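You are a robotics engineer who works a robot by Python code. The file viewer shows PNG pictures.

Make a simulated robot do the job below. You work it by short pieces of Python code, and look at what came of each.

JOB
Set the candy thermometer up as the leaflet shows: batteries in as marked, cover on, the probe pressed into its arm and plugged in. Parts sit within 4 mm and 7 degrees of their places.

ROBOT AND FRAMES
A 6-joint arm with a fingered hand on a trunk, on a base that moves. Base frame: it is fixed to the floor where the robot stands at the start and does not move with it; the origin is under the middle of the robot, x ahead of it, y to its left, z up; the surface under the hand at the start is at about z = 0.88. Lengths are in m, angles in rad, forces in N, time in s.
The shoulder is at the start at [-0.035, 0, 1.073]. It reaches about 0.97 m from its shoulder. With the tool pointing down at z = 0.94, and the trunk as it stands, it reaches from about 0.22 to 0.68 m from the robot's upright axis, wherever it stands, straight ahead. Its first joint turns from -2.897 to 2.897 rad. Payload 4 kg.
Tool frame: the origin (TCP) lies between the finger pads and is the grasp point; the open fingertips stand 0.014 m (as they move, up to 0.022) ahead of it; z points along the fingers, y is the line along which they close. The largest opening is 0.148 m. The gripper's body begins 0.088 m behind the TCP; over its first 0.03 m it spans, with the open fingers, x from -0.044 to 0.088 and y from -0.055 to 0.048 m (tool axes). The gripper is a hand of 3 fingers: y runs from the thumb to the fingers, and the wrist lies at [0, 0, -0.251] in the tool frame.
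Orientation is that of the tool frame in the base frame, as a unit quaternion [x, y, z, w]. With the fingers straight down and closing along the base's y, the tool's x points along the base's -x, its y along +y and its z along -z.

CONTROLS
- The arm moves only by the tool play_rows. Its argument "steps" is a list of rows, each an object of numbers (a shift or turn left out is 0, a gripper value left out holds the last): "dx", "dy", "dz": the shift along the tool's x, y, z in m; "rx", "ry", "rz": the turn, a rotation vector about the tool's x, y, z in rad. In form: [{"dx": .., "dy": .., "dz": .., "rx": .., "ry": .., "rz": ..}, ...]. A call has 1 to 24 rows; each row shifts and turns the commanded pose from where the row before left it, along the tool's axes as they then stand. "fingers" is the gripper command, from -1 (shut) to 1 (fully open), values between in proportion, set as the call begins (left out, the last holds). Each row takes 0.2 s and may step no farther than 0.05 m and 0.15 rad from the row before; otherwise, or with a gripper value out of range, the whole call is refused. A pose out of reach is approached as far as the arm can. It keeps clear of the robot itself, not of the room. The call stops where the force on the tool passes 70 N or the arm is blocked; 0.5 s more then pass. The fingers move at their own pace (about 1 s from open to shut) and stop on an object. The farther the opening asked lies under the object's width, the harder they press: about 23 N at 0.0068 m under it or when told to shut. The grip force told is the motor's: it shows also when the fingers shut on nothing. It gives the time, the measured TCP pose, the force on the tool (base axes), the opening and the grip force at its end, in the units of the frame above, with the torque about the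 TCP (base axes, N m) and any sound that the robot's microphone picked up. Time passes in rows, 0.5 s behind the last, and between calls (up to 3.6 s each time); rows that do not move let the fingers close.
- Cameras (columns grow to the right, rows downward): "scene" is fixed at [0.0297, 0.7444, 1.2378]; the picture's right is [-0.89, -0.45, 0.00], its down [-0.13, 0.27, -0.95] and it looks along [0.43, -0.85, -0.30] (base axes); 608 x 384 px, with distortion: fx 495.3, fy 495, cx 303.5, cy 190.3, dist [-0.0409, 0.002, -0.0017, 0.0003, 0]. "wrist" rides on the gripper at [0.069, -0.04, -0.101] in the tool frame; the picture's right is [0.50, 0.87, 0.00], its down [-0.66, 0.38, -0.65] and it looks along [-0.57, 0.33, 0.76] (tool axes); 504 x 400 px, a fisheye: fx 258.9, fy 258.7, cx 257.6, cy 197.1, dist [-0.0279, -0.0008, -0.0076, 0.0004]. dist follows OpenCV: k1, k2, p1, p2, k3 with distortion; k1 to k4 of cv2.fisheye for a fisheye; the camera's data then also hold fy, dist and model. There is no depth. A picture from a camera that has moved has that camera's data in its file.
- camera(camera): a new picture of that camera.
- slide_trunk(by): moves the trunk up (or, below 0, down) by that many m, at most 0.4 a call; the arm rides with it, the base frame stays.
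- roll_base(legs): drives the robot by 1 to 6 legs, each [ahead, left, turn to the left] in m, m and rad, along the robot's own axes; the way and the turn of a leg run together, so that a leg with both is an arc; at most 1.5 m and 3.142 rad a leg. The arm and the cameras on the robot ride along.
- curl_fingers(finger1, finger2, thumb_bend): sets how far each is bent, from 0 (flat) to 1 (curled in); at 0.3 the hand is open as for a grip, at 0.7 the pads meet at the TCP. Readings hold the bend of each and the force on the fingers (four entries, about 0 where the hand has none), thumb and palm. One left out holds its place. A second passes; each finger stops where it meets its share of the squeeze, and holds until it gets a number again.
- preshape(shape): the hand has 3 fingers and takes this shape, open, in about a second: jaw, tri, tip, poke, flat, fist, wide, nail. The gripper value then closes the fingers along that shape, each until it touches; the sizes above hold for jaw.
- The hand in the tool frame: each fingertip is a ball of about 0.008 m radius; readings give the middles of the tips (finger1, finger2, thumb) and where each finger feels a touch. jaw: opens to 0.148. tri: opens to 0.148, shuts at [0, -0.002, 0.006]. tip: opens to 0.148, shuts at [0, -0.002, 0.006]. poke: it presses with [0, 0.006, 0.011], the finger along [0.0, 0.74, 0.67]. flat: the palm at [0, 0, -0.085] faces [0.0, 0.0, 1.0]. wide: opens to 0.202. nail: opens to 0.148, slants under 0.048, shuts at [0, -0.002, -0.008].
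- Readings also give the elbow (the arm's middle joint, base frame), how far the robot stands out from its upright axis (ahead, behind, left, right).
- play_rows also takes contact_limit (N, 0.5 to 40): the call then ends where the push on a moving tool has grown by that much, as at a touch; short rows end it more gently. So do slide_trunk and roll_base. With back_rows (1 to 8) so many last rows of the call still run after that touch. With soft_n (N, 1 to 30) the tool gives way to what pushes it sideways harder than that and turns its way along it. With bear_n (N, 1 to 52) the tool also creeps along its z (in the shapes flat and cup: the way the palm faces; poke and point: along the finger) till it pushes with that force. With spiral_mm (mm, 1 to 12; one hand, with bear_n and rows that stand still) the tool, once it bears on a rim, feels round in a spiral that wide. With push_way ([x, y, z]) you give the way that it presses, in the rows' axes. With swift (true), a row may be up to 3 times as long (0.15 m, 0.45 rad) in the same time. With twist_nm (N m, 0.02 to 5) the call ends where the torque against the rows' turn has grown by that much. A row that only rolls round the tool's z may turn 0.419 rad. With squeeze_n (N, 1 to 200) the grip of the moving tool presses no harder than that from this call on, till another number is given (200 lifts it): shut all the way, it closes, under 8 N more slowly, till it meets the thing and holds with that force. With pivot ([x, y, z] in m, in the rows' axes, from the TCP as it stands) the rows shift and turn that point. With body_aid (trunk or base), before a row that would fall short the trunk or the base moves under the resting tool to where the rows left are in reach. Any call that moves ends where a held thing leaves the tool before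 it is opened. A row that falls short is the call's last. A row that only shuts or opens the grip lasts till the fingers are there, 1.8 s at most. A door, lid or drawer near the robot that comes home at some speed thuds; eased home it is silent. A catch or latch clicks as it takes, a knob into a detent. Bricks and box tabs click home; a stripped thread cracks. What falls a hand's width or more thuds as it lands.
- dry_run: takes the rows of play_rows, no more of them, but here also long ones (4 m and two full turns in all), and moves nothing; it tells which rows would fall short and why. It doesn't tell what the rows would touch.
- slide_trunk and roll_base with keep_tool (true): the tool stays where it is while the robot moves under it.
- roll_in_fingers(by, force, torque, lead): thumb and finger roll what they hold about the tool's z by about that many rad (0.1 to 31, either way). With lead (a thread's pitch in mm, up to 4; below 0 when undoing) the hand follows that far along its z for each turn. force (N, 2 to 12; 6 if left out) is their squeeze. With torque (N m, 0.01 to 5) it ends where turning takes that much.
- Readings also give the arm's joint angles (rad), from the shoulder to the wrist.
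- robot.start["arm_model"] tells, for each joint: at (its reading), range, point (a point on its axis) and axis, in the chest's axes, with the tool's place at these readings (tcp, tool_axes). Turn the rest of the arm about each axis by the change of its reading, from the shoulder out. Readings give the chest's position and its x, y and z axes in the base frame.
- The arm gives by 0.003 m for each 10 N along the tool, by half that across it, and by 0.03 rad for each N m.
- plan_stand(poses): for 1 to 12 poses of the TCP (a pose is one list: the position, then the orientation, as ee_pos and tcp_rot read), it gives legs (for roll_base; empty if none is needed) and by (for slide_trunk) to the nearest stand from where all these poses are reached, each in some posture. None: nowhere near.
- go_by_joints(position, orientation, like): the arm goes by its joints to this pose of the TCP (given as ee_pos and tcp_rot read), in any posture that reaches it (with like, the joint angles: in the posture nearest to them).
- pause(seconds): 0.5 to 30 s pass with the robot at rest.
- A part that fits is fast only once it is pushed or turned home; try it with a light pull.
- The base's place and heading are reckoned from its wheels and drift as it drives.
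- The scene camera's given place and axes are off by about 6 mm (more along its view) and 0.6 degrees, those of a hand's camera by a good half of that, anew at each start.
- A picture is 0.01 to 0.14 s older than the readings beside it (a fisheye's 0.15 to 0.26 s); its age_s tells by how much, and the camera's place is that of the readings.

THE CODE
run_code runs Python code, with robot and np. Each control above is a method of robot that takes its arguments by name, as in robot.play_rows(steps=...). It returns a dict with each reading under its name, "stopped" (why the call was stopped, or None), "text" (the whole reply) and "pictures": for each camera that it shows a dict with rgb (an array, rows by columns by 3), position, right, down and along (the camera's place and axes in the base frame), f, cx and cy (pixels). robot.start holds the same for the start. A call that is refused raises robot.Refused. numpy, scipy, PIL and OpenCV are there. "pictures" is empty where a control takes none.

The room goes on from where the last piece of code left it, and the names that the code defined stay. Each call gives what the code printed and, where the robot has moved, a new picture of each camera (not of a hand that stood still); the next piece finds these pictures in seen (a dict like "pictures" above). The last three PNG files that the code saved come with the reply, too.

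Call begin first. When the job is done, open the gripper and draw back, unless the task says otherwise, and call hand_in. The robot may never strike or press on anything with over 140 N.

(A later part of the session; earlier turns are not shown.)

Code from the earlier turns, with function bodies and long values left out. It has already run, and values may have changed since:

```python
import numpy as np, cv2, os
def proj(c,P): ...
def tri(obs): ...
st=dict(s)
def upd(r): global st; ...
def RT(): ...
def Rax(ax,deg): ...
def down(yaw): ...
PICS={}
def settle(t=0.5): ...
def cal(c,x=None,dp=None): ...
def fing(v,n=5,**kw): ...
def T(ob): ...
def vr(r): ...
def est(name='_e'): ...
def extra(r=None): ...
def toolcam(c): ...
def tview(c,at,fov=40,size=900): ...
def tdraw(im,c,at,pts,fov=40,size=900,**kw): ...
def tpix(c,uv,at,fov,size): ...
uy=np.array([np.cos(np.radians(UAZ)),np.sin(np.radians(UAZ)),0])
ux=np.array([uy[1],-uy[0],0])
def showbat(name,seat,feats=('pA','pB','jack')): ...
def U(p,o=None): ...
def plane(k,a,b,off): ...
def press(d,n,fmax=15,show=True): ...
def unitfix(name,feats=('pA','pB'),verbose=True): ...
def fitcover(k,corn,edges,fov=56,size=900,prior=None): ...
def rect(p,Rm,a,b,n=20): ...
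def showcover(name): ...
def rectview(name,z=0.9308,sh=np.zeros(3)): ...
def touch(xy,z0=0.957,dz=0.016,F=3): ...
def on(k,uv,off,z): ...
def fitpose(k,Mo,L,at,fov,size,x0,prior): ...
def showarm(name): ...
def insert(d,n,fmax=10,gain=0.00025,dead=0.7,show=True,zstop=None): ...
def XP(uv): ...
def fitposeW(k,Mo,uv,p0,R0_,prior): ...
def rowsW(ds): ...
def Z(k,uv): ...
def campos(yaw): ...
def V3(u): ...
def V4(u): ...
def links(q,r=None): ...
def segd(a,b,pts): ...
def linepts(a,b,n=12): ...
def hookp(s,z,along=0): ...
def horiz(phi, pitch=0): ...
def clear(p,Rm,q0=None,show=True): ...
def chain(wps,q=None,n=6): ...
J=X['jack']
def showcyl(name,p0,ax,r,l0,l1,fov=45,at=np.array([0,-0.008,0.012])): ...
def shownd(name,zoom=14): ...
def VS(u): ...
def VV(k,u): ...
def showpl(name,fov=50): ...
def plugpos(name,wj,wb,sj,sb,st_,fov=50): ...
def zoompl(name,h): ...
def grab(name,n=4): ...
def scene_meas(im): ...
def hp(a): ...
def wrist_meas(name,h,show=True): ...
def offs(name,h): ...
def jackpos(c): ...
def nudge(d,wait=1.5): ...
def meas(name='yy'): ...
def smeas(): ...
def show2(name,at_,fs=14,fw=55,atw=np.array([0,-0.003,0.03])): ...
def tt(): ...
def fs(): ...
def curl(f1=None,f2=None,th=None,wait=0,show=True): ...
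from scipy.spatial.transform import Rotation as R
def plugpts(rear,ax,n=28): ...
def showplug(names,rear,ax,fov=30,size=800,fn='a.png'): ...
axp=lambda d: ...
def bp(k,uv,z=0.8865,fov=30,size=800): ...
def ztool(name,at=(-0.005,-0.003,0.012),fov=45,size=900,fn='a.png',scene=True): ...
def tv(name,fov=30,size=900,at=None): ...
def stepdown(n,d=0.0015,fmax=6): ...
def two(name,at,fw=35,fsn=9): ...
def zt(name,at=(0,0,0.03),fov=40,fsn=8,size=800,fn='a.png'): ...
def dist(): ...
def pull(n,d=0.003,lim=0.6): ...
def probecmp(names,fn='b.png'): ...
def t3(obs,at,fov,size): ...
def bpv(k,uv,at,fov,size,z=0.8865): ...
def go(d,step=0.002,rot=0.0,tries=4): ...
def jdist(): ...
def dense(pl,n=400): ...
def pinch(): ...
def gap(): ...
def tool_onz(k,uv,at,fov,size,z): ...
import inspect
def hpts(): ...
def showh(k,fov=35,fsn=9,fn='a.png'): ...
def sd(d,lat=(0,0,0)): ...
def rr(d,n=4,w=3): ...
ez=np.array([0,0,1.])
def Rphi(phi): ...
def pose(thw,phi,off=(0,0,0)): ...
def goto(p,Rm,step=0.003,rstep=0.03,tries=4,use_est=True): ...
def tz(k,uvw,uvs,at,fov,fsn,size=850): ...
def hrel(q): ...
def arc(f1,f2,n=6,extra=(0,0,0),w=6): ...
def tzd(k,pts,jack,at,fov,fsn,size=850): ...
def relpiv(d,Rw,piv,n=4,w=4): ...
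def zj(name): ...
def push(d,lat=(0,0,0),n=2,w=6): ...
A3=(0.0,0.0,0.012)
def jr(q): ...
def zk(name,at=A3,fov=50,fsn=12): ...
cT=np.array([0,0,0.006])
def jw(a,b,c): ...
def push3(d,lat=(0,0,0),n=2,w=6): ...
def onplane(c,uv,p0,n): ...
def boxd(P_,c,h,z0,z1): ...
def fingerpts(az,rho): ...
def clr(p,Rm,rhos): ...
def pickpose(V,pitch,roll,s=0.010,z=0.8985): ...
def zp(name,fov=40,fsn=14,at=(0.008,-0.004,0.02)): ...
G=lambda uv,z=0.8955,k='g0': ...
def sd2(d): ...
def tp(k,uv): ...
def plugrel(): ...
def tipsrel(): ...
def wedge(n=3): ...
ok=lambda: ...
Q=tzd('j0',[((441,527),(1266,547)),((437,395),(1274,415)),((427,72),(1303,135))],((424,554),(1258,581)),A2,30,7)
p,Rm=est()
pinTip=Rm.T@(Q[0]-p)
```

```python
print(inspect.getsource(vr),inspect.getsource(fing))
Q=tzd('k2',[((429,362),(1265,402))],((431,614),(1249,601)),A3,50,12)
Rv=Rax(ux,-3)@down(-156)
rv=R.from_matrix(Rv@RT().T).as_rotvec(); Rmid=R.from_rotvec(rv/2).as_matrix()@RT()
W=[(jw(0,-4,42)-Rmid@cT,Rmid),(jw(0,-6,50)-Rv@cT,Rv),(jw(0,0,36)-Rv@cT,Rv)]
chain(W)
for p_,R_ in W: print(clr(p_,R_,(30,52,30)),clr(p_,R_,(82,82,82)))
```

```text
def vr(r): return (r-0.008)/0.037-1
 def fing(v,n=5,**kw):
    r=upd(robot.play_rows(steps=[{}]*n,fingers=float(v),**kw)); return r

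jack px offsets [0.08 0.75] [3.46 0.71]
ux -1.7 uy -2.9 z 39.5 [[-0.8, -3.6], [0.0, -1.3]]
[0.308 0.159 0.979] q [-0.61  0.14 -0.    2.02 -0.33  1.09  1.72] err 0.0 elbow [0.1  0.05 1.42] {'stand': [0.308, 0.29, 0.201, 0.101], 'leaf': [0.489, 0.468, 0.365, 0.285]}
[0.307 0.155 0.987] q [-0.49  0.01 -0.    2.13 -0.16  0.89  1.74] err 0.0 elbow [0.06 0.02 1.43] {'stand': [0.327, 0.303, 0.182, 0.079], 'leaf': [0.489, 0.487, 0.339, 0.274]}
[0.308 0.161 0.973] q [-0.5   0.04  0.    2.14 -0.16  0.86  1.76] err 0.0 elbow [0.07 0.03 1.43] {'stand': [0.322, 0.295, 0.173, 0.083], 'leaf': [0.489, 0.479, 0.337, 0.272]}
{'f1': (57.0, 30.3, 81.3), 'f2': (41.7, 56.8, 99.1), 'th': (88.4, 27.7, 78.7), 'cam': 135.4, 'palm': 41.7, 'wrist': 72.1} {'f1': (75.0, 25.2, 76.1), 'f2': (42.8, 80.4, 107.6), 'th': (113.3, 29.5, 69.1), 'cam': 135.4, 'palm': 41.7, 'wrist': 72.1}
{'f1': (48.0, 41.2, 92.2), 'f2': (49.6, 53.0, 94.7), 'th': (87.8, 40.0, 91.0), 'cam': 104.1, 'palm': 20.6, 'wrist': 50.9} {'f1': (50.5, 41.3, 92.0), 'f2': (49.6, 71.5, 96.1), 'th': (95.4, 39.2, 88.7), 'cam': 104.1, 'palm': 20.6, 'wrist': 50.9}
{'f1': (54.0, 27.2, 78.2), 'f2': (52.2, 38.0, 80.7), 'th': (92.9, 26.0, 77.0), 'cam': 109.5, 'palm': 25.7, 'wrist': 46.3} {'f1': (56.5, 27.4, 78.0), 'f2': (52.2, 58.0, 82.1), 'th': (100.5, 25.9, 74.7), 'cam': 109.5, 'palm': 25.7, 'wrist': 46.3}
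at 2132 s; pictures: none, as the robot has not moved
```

```python
curl(f1=0.58,th=0.58,wait=0.6)
goto(*W[0],step=0.001,rstep=0.025)
zk('k3')
```

```text
bend [0.57, 0.46, 0.57] ff [0.0, 0.1, 0.1, 0.0, 0.1, 0.1] tips [[27.7, 15.7, 6.0], [-45.5, 26.4, 5.8], [-0.1, -31.2, 6.0]] rho [31.8 52.6 31.2]
est [0.3087 0.1583 0.9783] err [ 0.6 -0.5 -0.2] rot [-0.1  0.1 -0. ] F [0.07, -0.03, -0.15] gap 54.5 [0.0, 0.0, 0.1, 0.1, 0.0, 0.1]
tips [[31.0, 4.6, 38.5], [-11.0, -53.4, 57.0], [-22.2, 16.0, 36.0]] centre [ 0.7 -4.4 41.7] F [-0.13, 0.09, 0.27]
at 2138 s; pictures: scene, wrist, _v.png, a.png
```

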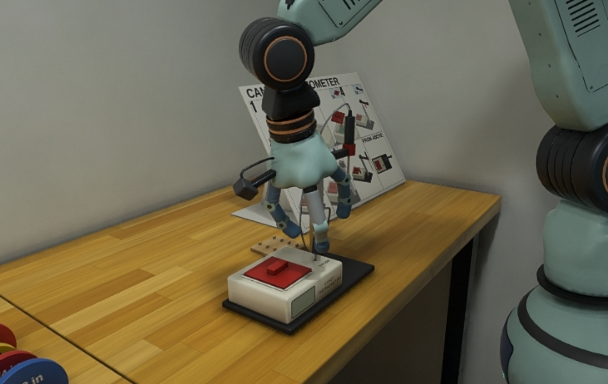

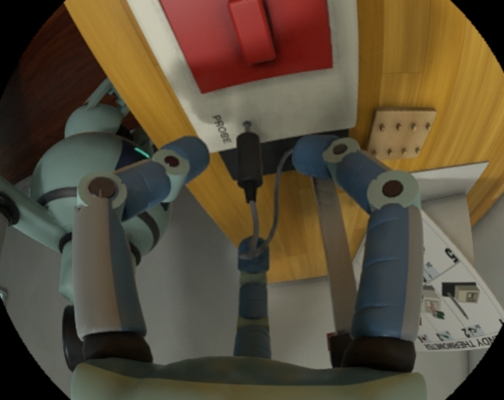

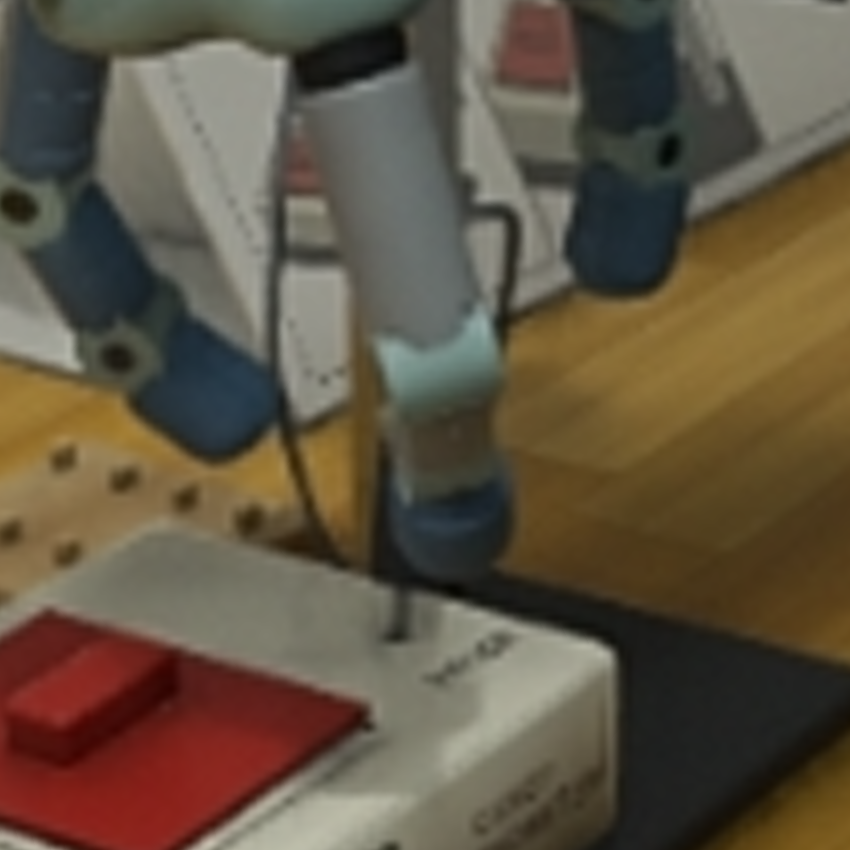

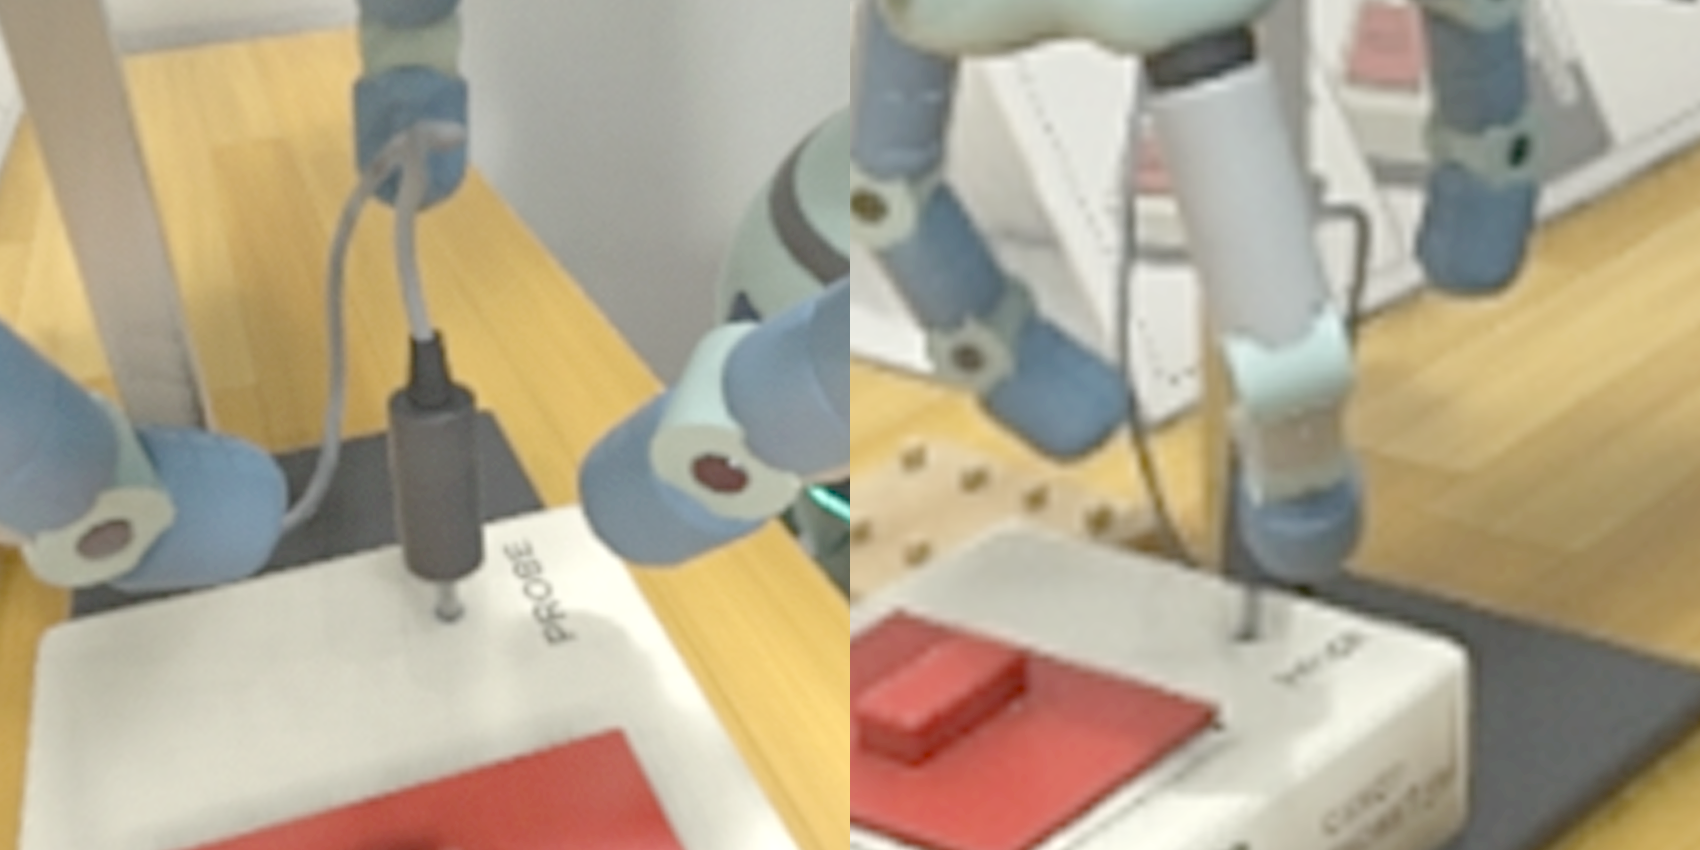

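```python
goto(*W[1],step=0.001,rstep=0.025)
zk('k4')
```

```text
est [0.3065 0.1546 0.9874] err [-1.  -0.9  0.7] rot [-0.3 -0.1  0. ] F [-0.36, 0.26, 0.14] gap 54.5 [0.0, 0.0, 0.0, 0.0, 0.0, 0.0]
tips [[31.0, -5.0, 50.6], [-24.3, -54.0, 53.5], [-18.0, 18.9, 49.1]] centre [-0.8 -7.1 50.7] F [-0.16, -0.19, -0.4]
at 2142 s; pictures: scene, wrist, _v.png, a.png
```

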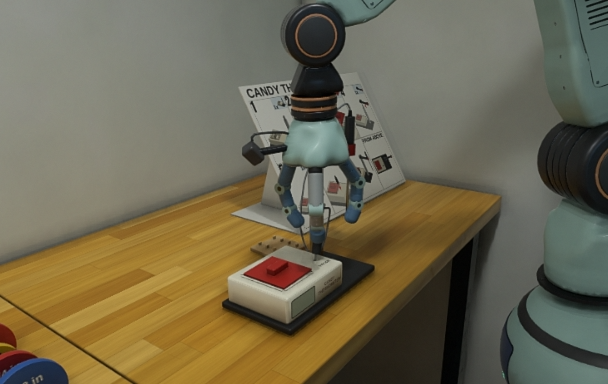

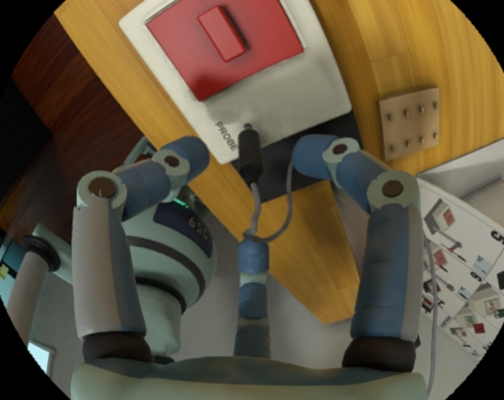

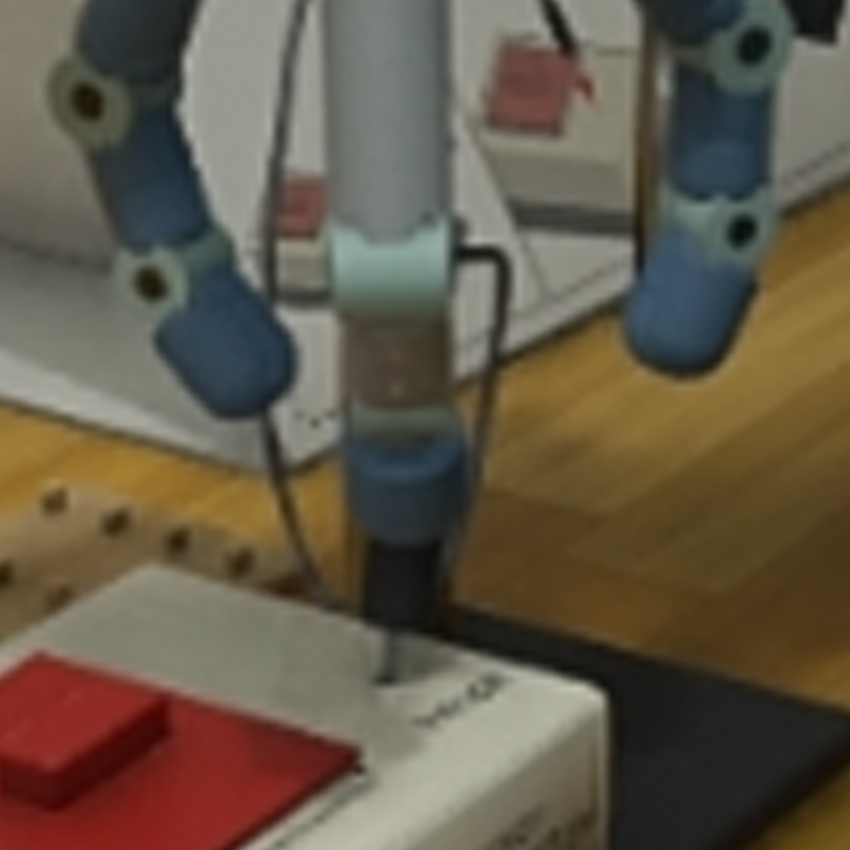

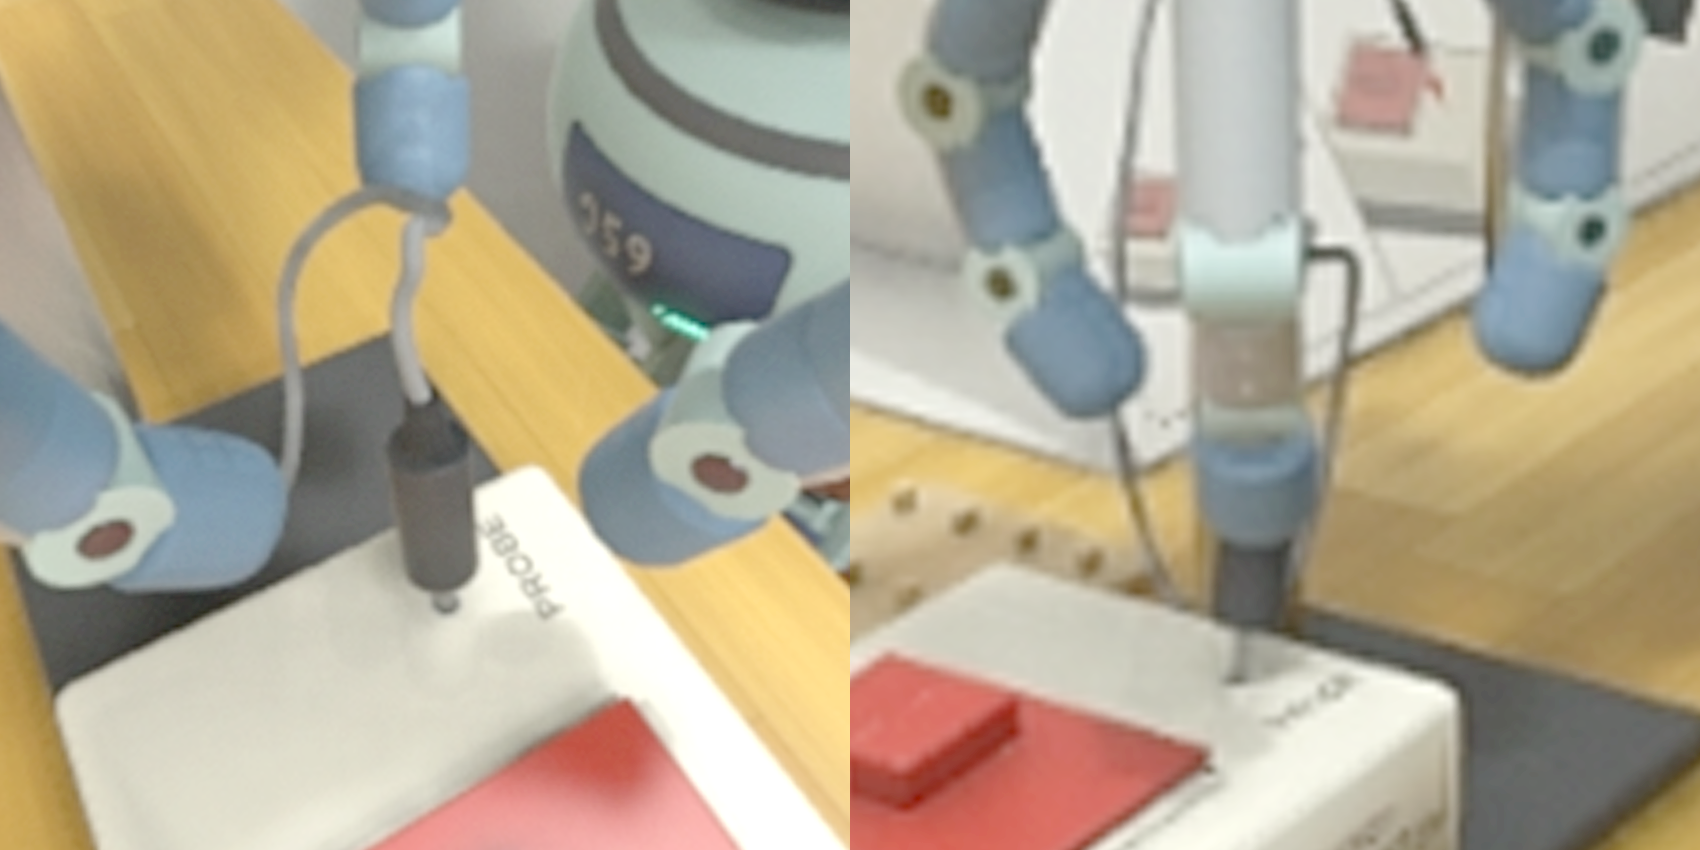

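```python
A3v=np.array(A3)
def tw(k,uv,jk):
    c=cal(PICS[k]); f=lambda u:np.array(tpix(PICS[k],u,A3v,50,850)).ravel()
    return (c,f(uv)-(f(jk)-np.array(proj(c,J[None])).ravel()))
JK={'k2':(431,614),'k3':(448,612),'k4':(446,604)}
for nm,o in [('neck',{'k2':(427,293),'k3':(425,335),'k4':(421,401)}),('rear',{'k2':(429,360),'k3':(431,402),'k4':(428,442)})]:
    q,res=tri([tw(k,uv,JK[k]) for k,uv in o.items()]); print(nm,jr(q),np.round(res,1).tolist())
q,res=tz('k4',(447,212),(1350,256),A3,50,12); print('bend',jr(q),res)
q,res=tz('k4',(290,330),(1325,470),A3,50,12); print('down',jr(q),res)
p,Rm=est()
for z in (0.0,0.006,0.012): print(z,jr(p+Rm@tool_onz('k4',(421,401),A3,50,850,z)))
```

```text
neck [-1.  -7.6 50.3] [[0.7, -0.2], [0.1, -0.3], [-0.7, 0.7]]
rear [-1.2 -6.9 40. ] [[0.2, -0.8], [-0.1, 1.3], [-0.1, -0.6]]
bend [-10.8 -18.1  75.1] [array([-0. ,  2.6]), array([-0.5,  0.7])]
down [  7.5 -46.4  27.4] [array([ 0.5, -8.8]), array([ 2.6, -3. ])]
0.0 [ 2.  -2.9 56.4]
0.006 [-0.2 -7.3 50.7]
0.012 [ -2.5 -11.7  44.9]
at 2142 s; pictures: none, as the robot has not moved
```

```python
from scipy.interpolate import interp1d
def dens(P_,n=200):
    P_=np.array(P_,float); s=np.r_[0,np.cumsum(np.linalg.norm(np.diff(P_,axis=0),axis=1))]; return interp1d(s,P_,axis=0)(np.linspace(0,s[-1],n))
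sc=dens([(1310,254),(1345,255),(1356,275),(1350,330),(1338,400),(1325,470),(1310,540),(1292,600)],80)
cab=[]
for uv in [(445,212),(410,200),(370,196),(335,212),(305,250),(288,310),(290,380),(292,450)]:
    best=min(((sum(np.linalg.norm(r) for r in tz('k4',uv,s,A3,50,12)[1]),i) for i,s in enumerate(sc)))
    q,res=tz('k4',uv,sc[best[1]],A3,50,12); cab.append(q); print(uv,jr(q),round(best[0],1),sc[best[1]].round())
cab=dens(cab,60)
for yaw in (-140,-156,-165,-175,-185):
    Rm=Rax(ux,-3)@down(yaw); out=[]
    for cen in (jw(-1,-7,50),jw(0,0,49),jw(0,0,38)):
        p=cen-Rm@cT; dd=[]
        for az in (30,150,270):
            pts,rs=fingerpts(az,11); Wp=p+pts@Rm.T
            dd.append(round(float((np.linalg.norm(Wp[:,None]-cab[None],axis=2)-rs[:,None]).min()*1000-1.5),1))
        out.append(dd)
    print(yaw,out,clr(jw(-1,-7,50)-Rm@cT,Rm,(82,82,82))['f1'])
```

```text
(445, 212) [ -8.2 -13.9  77.3] 0.1 [1320.  254.]
(410, 200) [ -7.1 -21.7  74.6] 0.0 [1340.  255.]
(370, 196) [ -4.  -28.1  72.2] 0.3 [1345.  255.]
(335, 212) [  1.1 -29.4  70.8] 0.1 [1325.  254.]
(305, 250) [  2.7 -40.7  56.5] 0.3 [1352.  311.]
(288, 310) [  6.6 -43.7  42.6] 0.1 [1342.  374.]
(290, 380) [  9.1 -42.7  26.9] 0.4 [1328.  452.]
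(292, 450) [ 12.2 -41.4   8.6] 0.3 [1309.  543.]
-140 [[24.0, -3.2, 19.0], [28.2, -8.1, 24.5], [35.9, -4.5, 31.9]] (59.5, 39.9, 90.9)
-156 [[21.6, 0.5, 20.9], [26.8, -2.0, 26.6], [33.3, 1.2, 34.2]] (49.5, 41.2, 92.0)
-165 [[19.6, 3.1, 21.7], [25.7, 1.2, 27.4], [30.7, 4.6, 35.2]] (41.0, 41.8, 92.7)
-175 [[16.9, 5.5, 22.6], [22.8, 4.8, 28.2], [27.3, 8.3, 36.1]] (29.9, 43.3, 93.4)
-185 [[13.9, 7.7, 23.3], [19.3, 8.0, 28.8], [22.9, 11.9, 36.8]] (17.5, 47.9, 94.1)
at 2142 s; pictures: none, as the robot has not moved
```

```python
Rv=Rax(ux,-2.5)@down(-175)
chain([(jw(-1,-7.3,51)-Rv@cT,Rv),(jw(0,0,36)-Rv@cT,Rv)])
goto(jw(-1,-7.3,51)-Rv@cT,Rv,step=0.001,rstep=0.04)
upd(robot.preshape(shape='tri')); print(st['stopped'],st['fingertips'])
fing(vr(0.035),n=6,squeeze_n=200); fs()
fing(vr(0.020),n=5); fs()
zk('k5',fov=40,fsn=10)
```

```text
[0.306 0.154 0.988] q [-0.49 -0.    0.    2.14 -0.15  0.89  2.06] err 0.0 elbow [0.06 0.02 1.44] {'stand': [0.328, 0.305, 0.182, 0.078], 'leaf': [0.489, 0.489, 0.339, 0.274]}
[0.308 0.161 0.973] q [-0.5   0.04  0.    2.14 -0.15  0.85  2.08] err 0.0 elbow [0.07 0.03 1.43] {'stand': [0.322, 0.295, 0.172, 0.083], 'leaf': [0.489, 0.479, 0.336, 0.272]}
est [0.3066 0.1549 0.9861] err [ 0.4  0.7 -1.6] rot [0.3 0.2 0. ] F [0.56, -0.01, 0.31] gap 54.5 [0.0, 0.0, 0.0, 0.0, 0.1, 0.0]
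None [[0.0694, 0.0406, 0.0073], [-0.0697, 0.0395, 0.006], [-0.0004, -0.0805, 0.0075]]
bend [0.56, 0.56, 0.55] ff [0.1, 0.1, 0.0, 0.0, 0.0, 0.0] tips [[30.1, 16.9, 5.8], [-30.5, 16.5, 6.8], [0.7, -34.9, 5.3]] rho [34.5 34.7 34.9]
bend [0.64, 0.64, 0.63] ff [0.0, 0.0, 0.1, 0.0, 0.1, 0.0] tips [[16.9, 9.7, 6.7], [-17.4, 8.0, 5.4], [-0.3, -20.2, 5.9]] rho [19.5 19.2 20.2]
tips [[18.1, -11.8, 48.8], [-15.6, -18.6, 50.5], [-6.0, 12.9, 48.7]] centre [-0.7 -6.6 49.4] F [0.09, 0.45, 0.31]
at 2151 s; pictures: scene, wrist, _v.png, a.png
```

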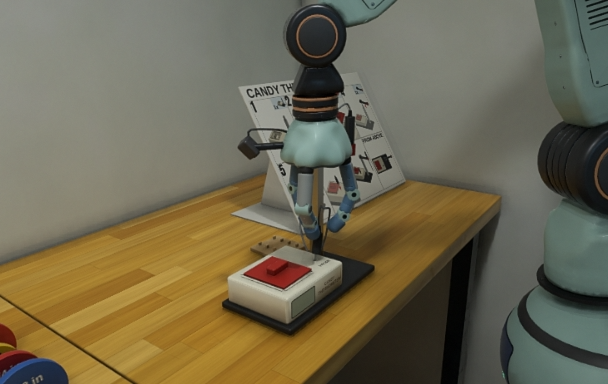

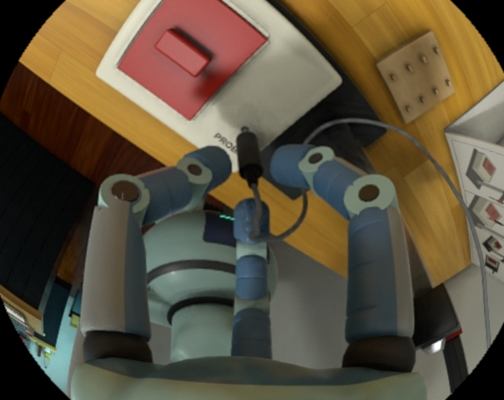

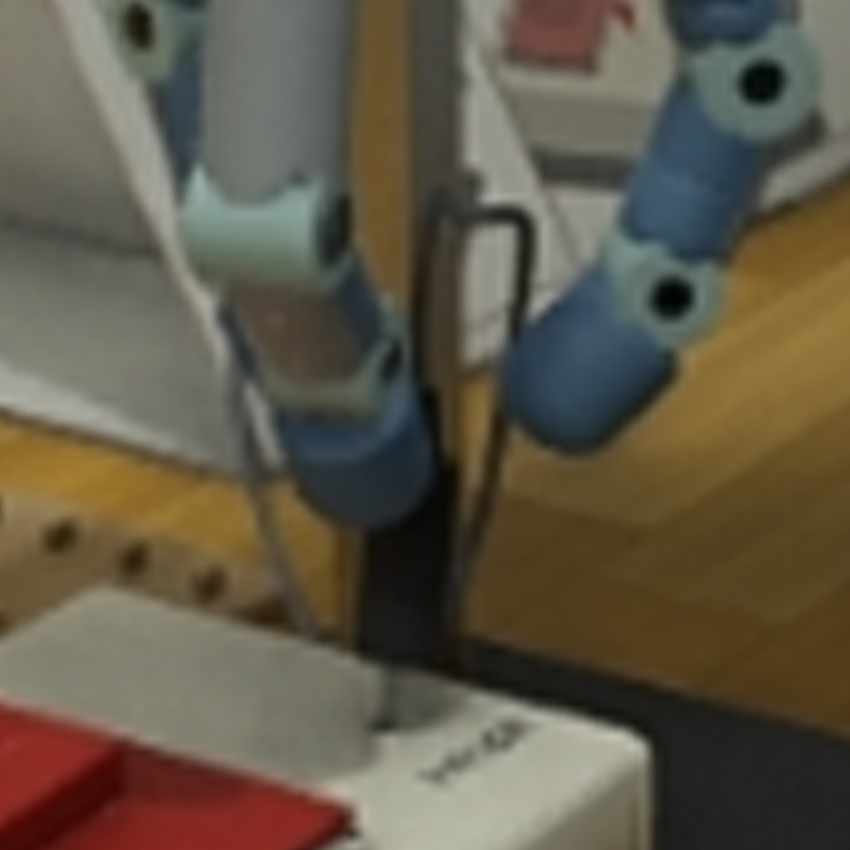

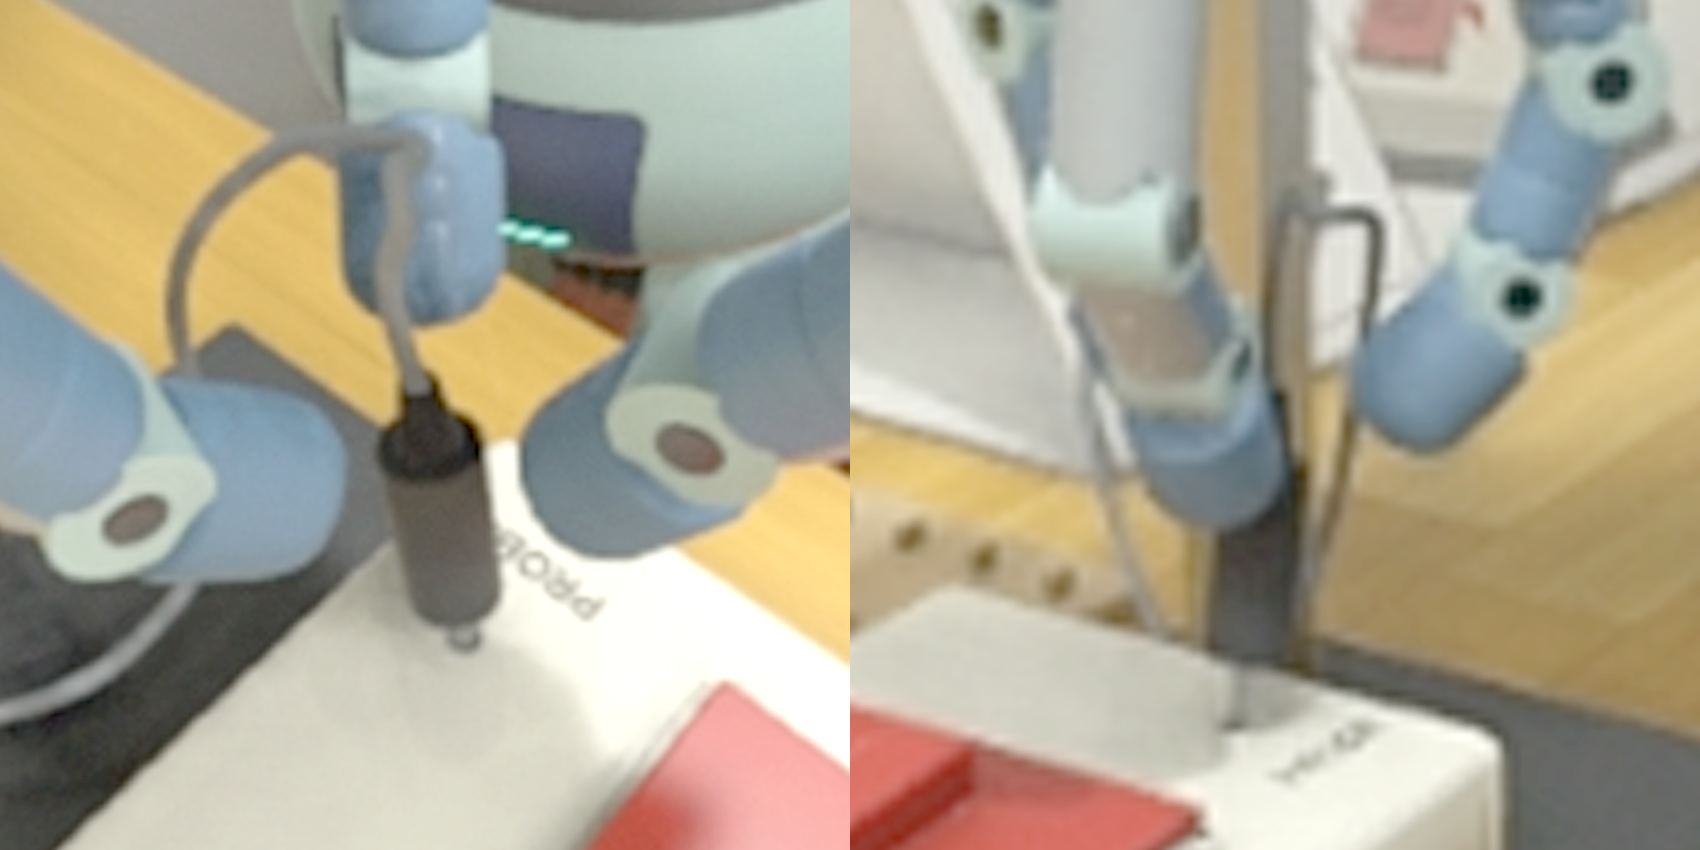

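```python
zk('k0')
```

```text
tips [[18.1, -11.8, 48.8], [-15.6, -18.6, 50.5], [-6.0, 12.9, 48.7]] centre [-0.7 -6.6 49.4] F [-0.26, 0.0, -0.01]
at 2152 s; pictures: scene, wrist, _v.png, a.png
```

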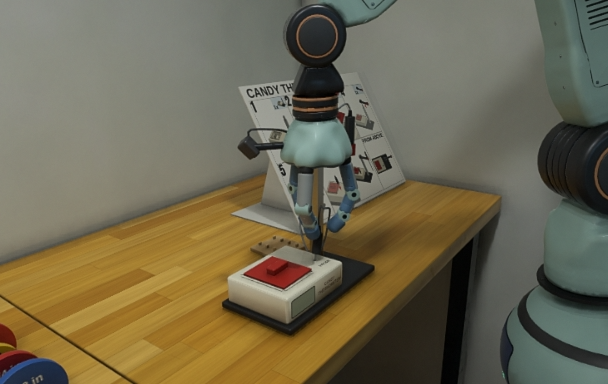

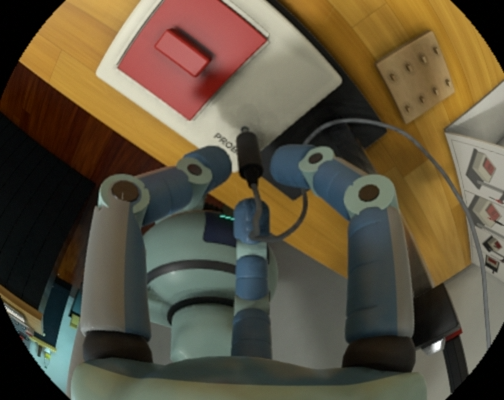

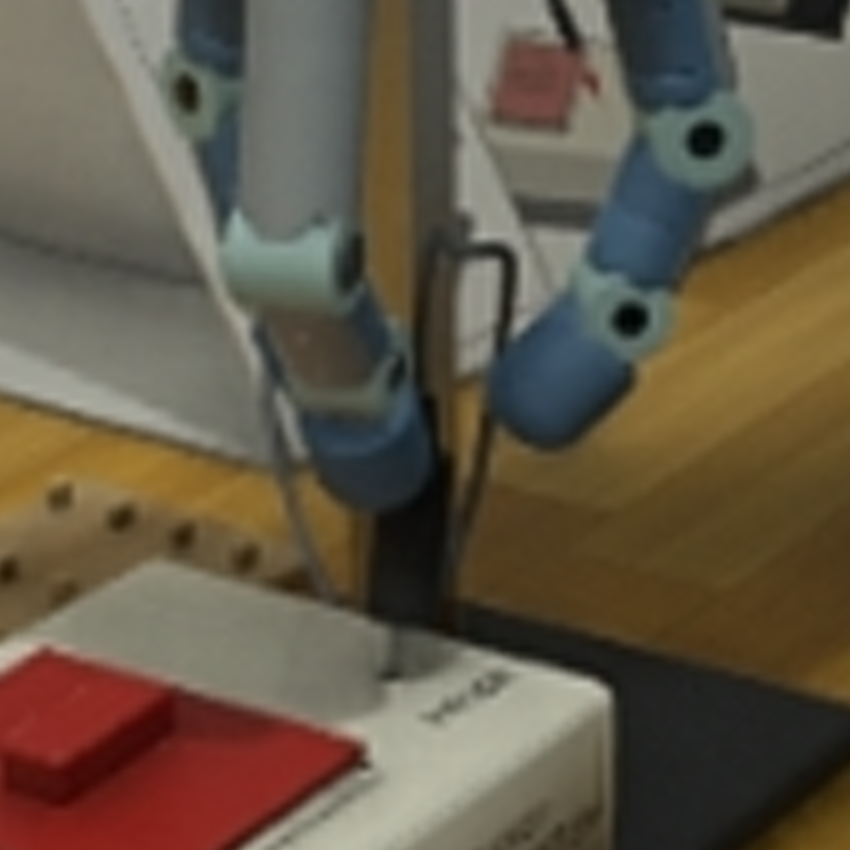

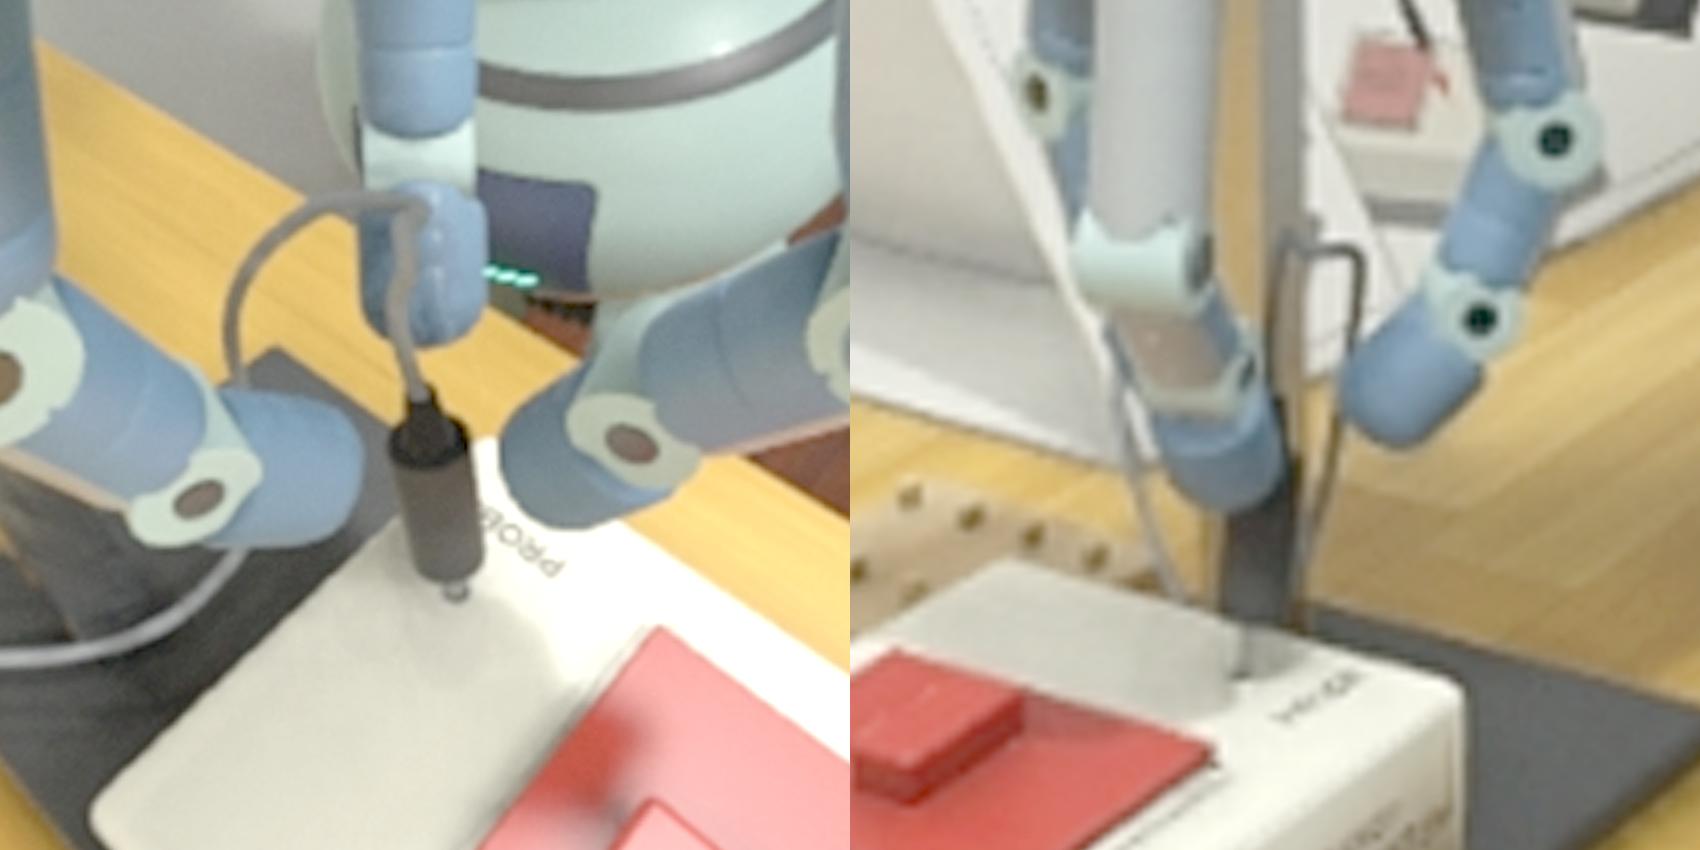

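```python
rr([0,0,0.0012],n=2,w=3)
fing(vr(0.0155),n=6); settle()
print(st['finger forces'], st['gripper_width'])
zk('k1')
```

```text
[0.0, 0.1, 0.0, 0.0, 0.0, 0.0] 0.0162
tips [[15.3, -11.4, 51.6], [-11.6, -17.8, 51.5], [-4.1, 7.6, 50.0]] centre [-0.6 -6.7 51.2] F [-0.19, -0.09, 0.07]
at 2156 s; pictures: scene, wrist, _v.png, a.png
```

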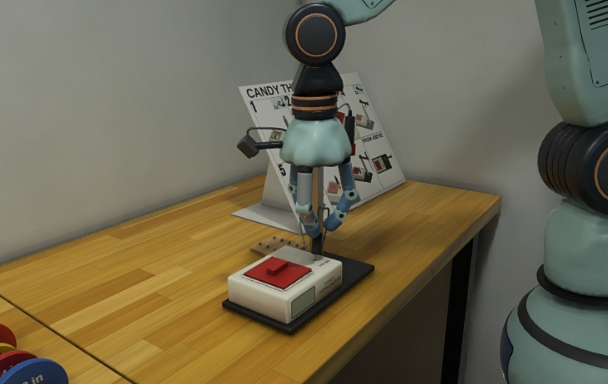

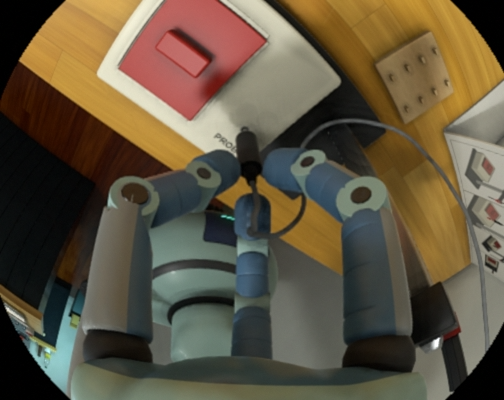

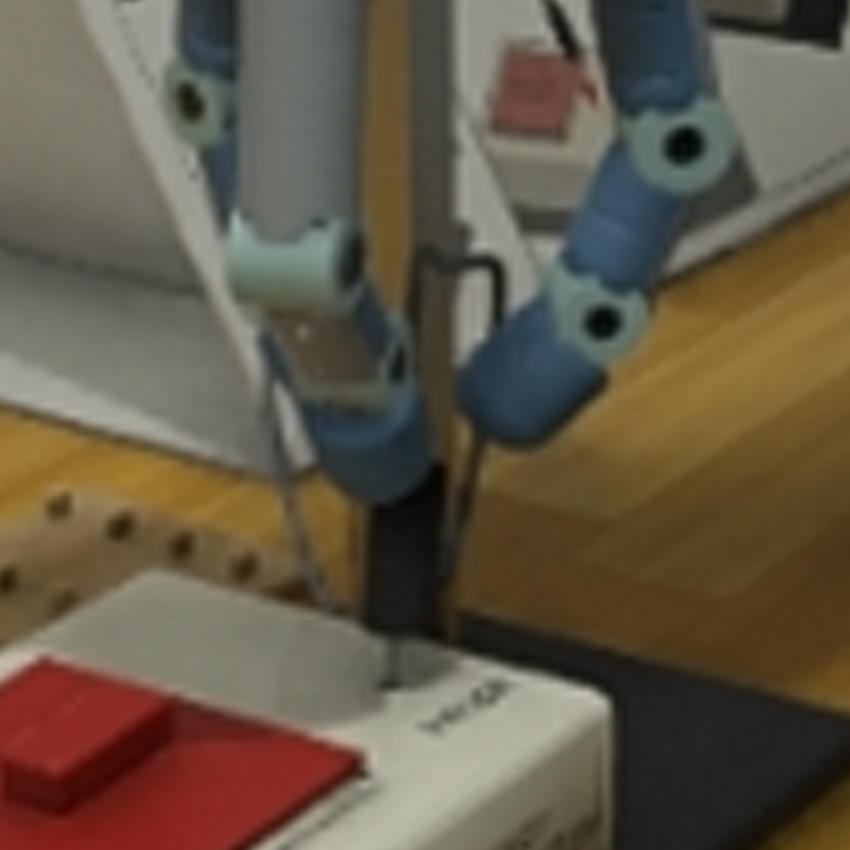

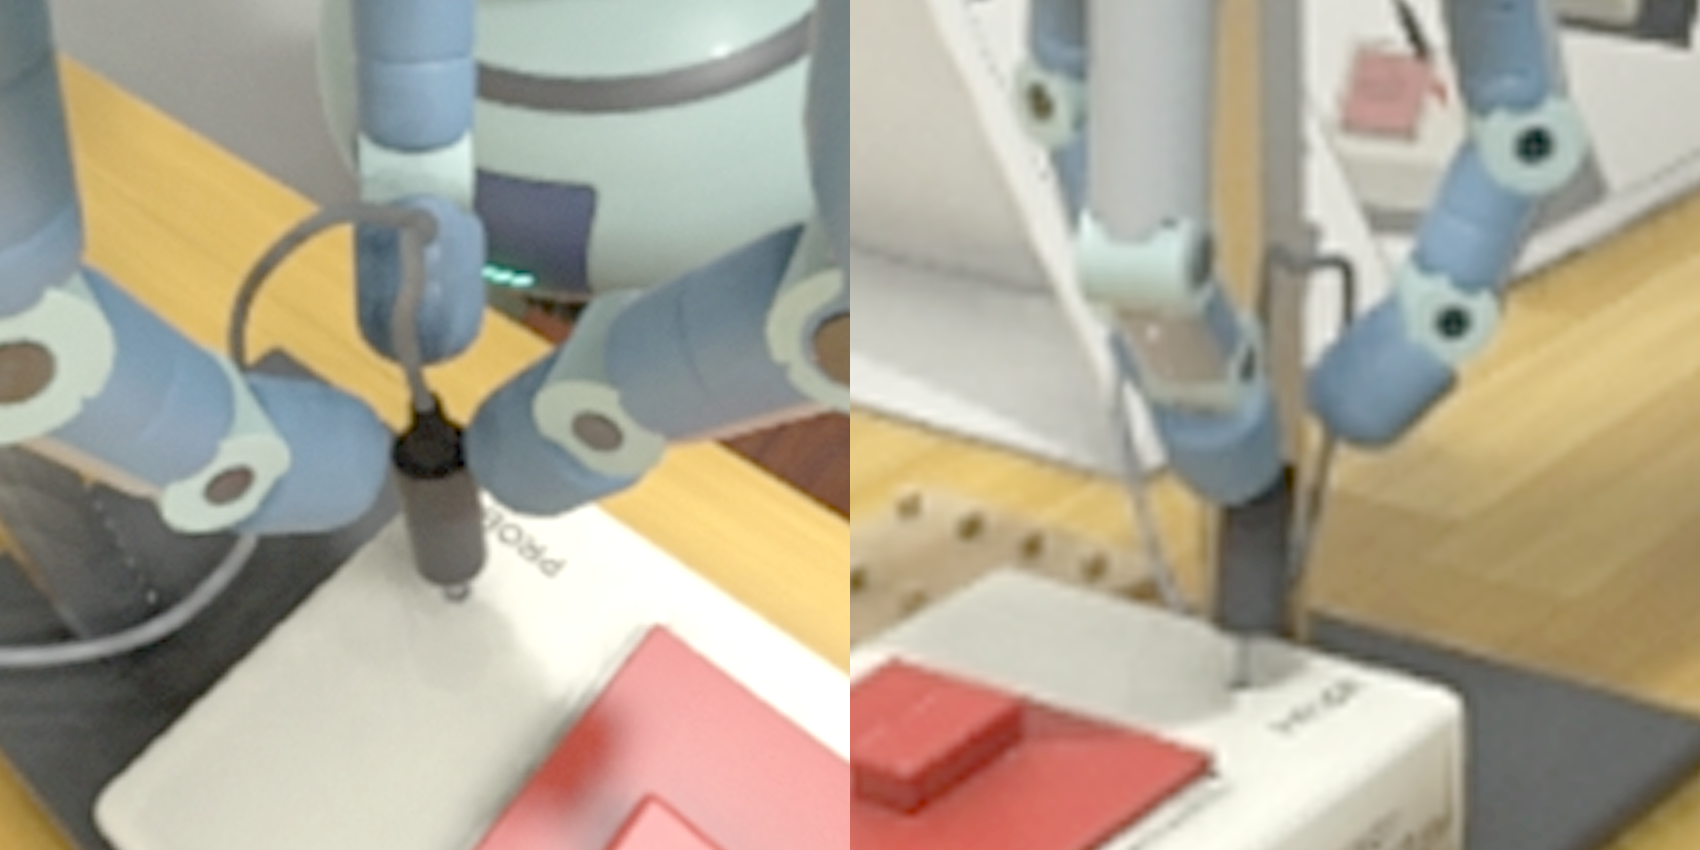

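```python
rr(uy*0.001,n=2,w=2)
fing(vr(0.0115),n=8); settle()
print(st['finger forces'], st['gripper_width'], st['touch'])
zk('k2')
```

```text
[0.7, 1.2, 0.0, 0.0, 0.5, 0.0] 0.0105 [[0.0017, 0.0004, 0.0077], [-0.0027, 0.0011, 0.0076], [-0.0002, -0.0026, 0.0073]]
tips [[9.9, -7.1, 53.5], [-6.9, -11.1, 54.2], [-1.7, 4.1, 54.2]] centre [ 0.2 -5.  51.7] F [0.32, -0.12, 0.94]
at 2160 s; pictures: scene, wrist, _v.png, a.png
```

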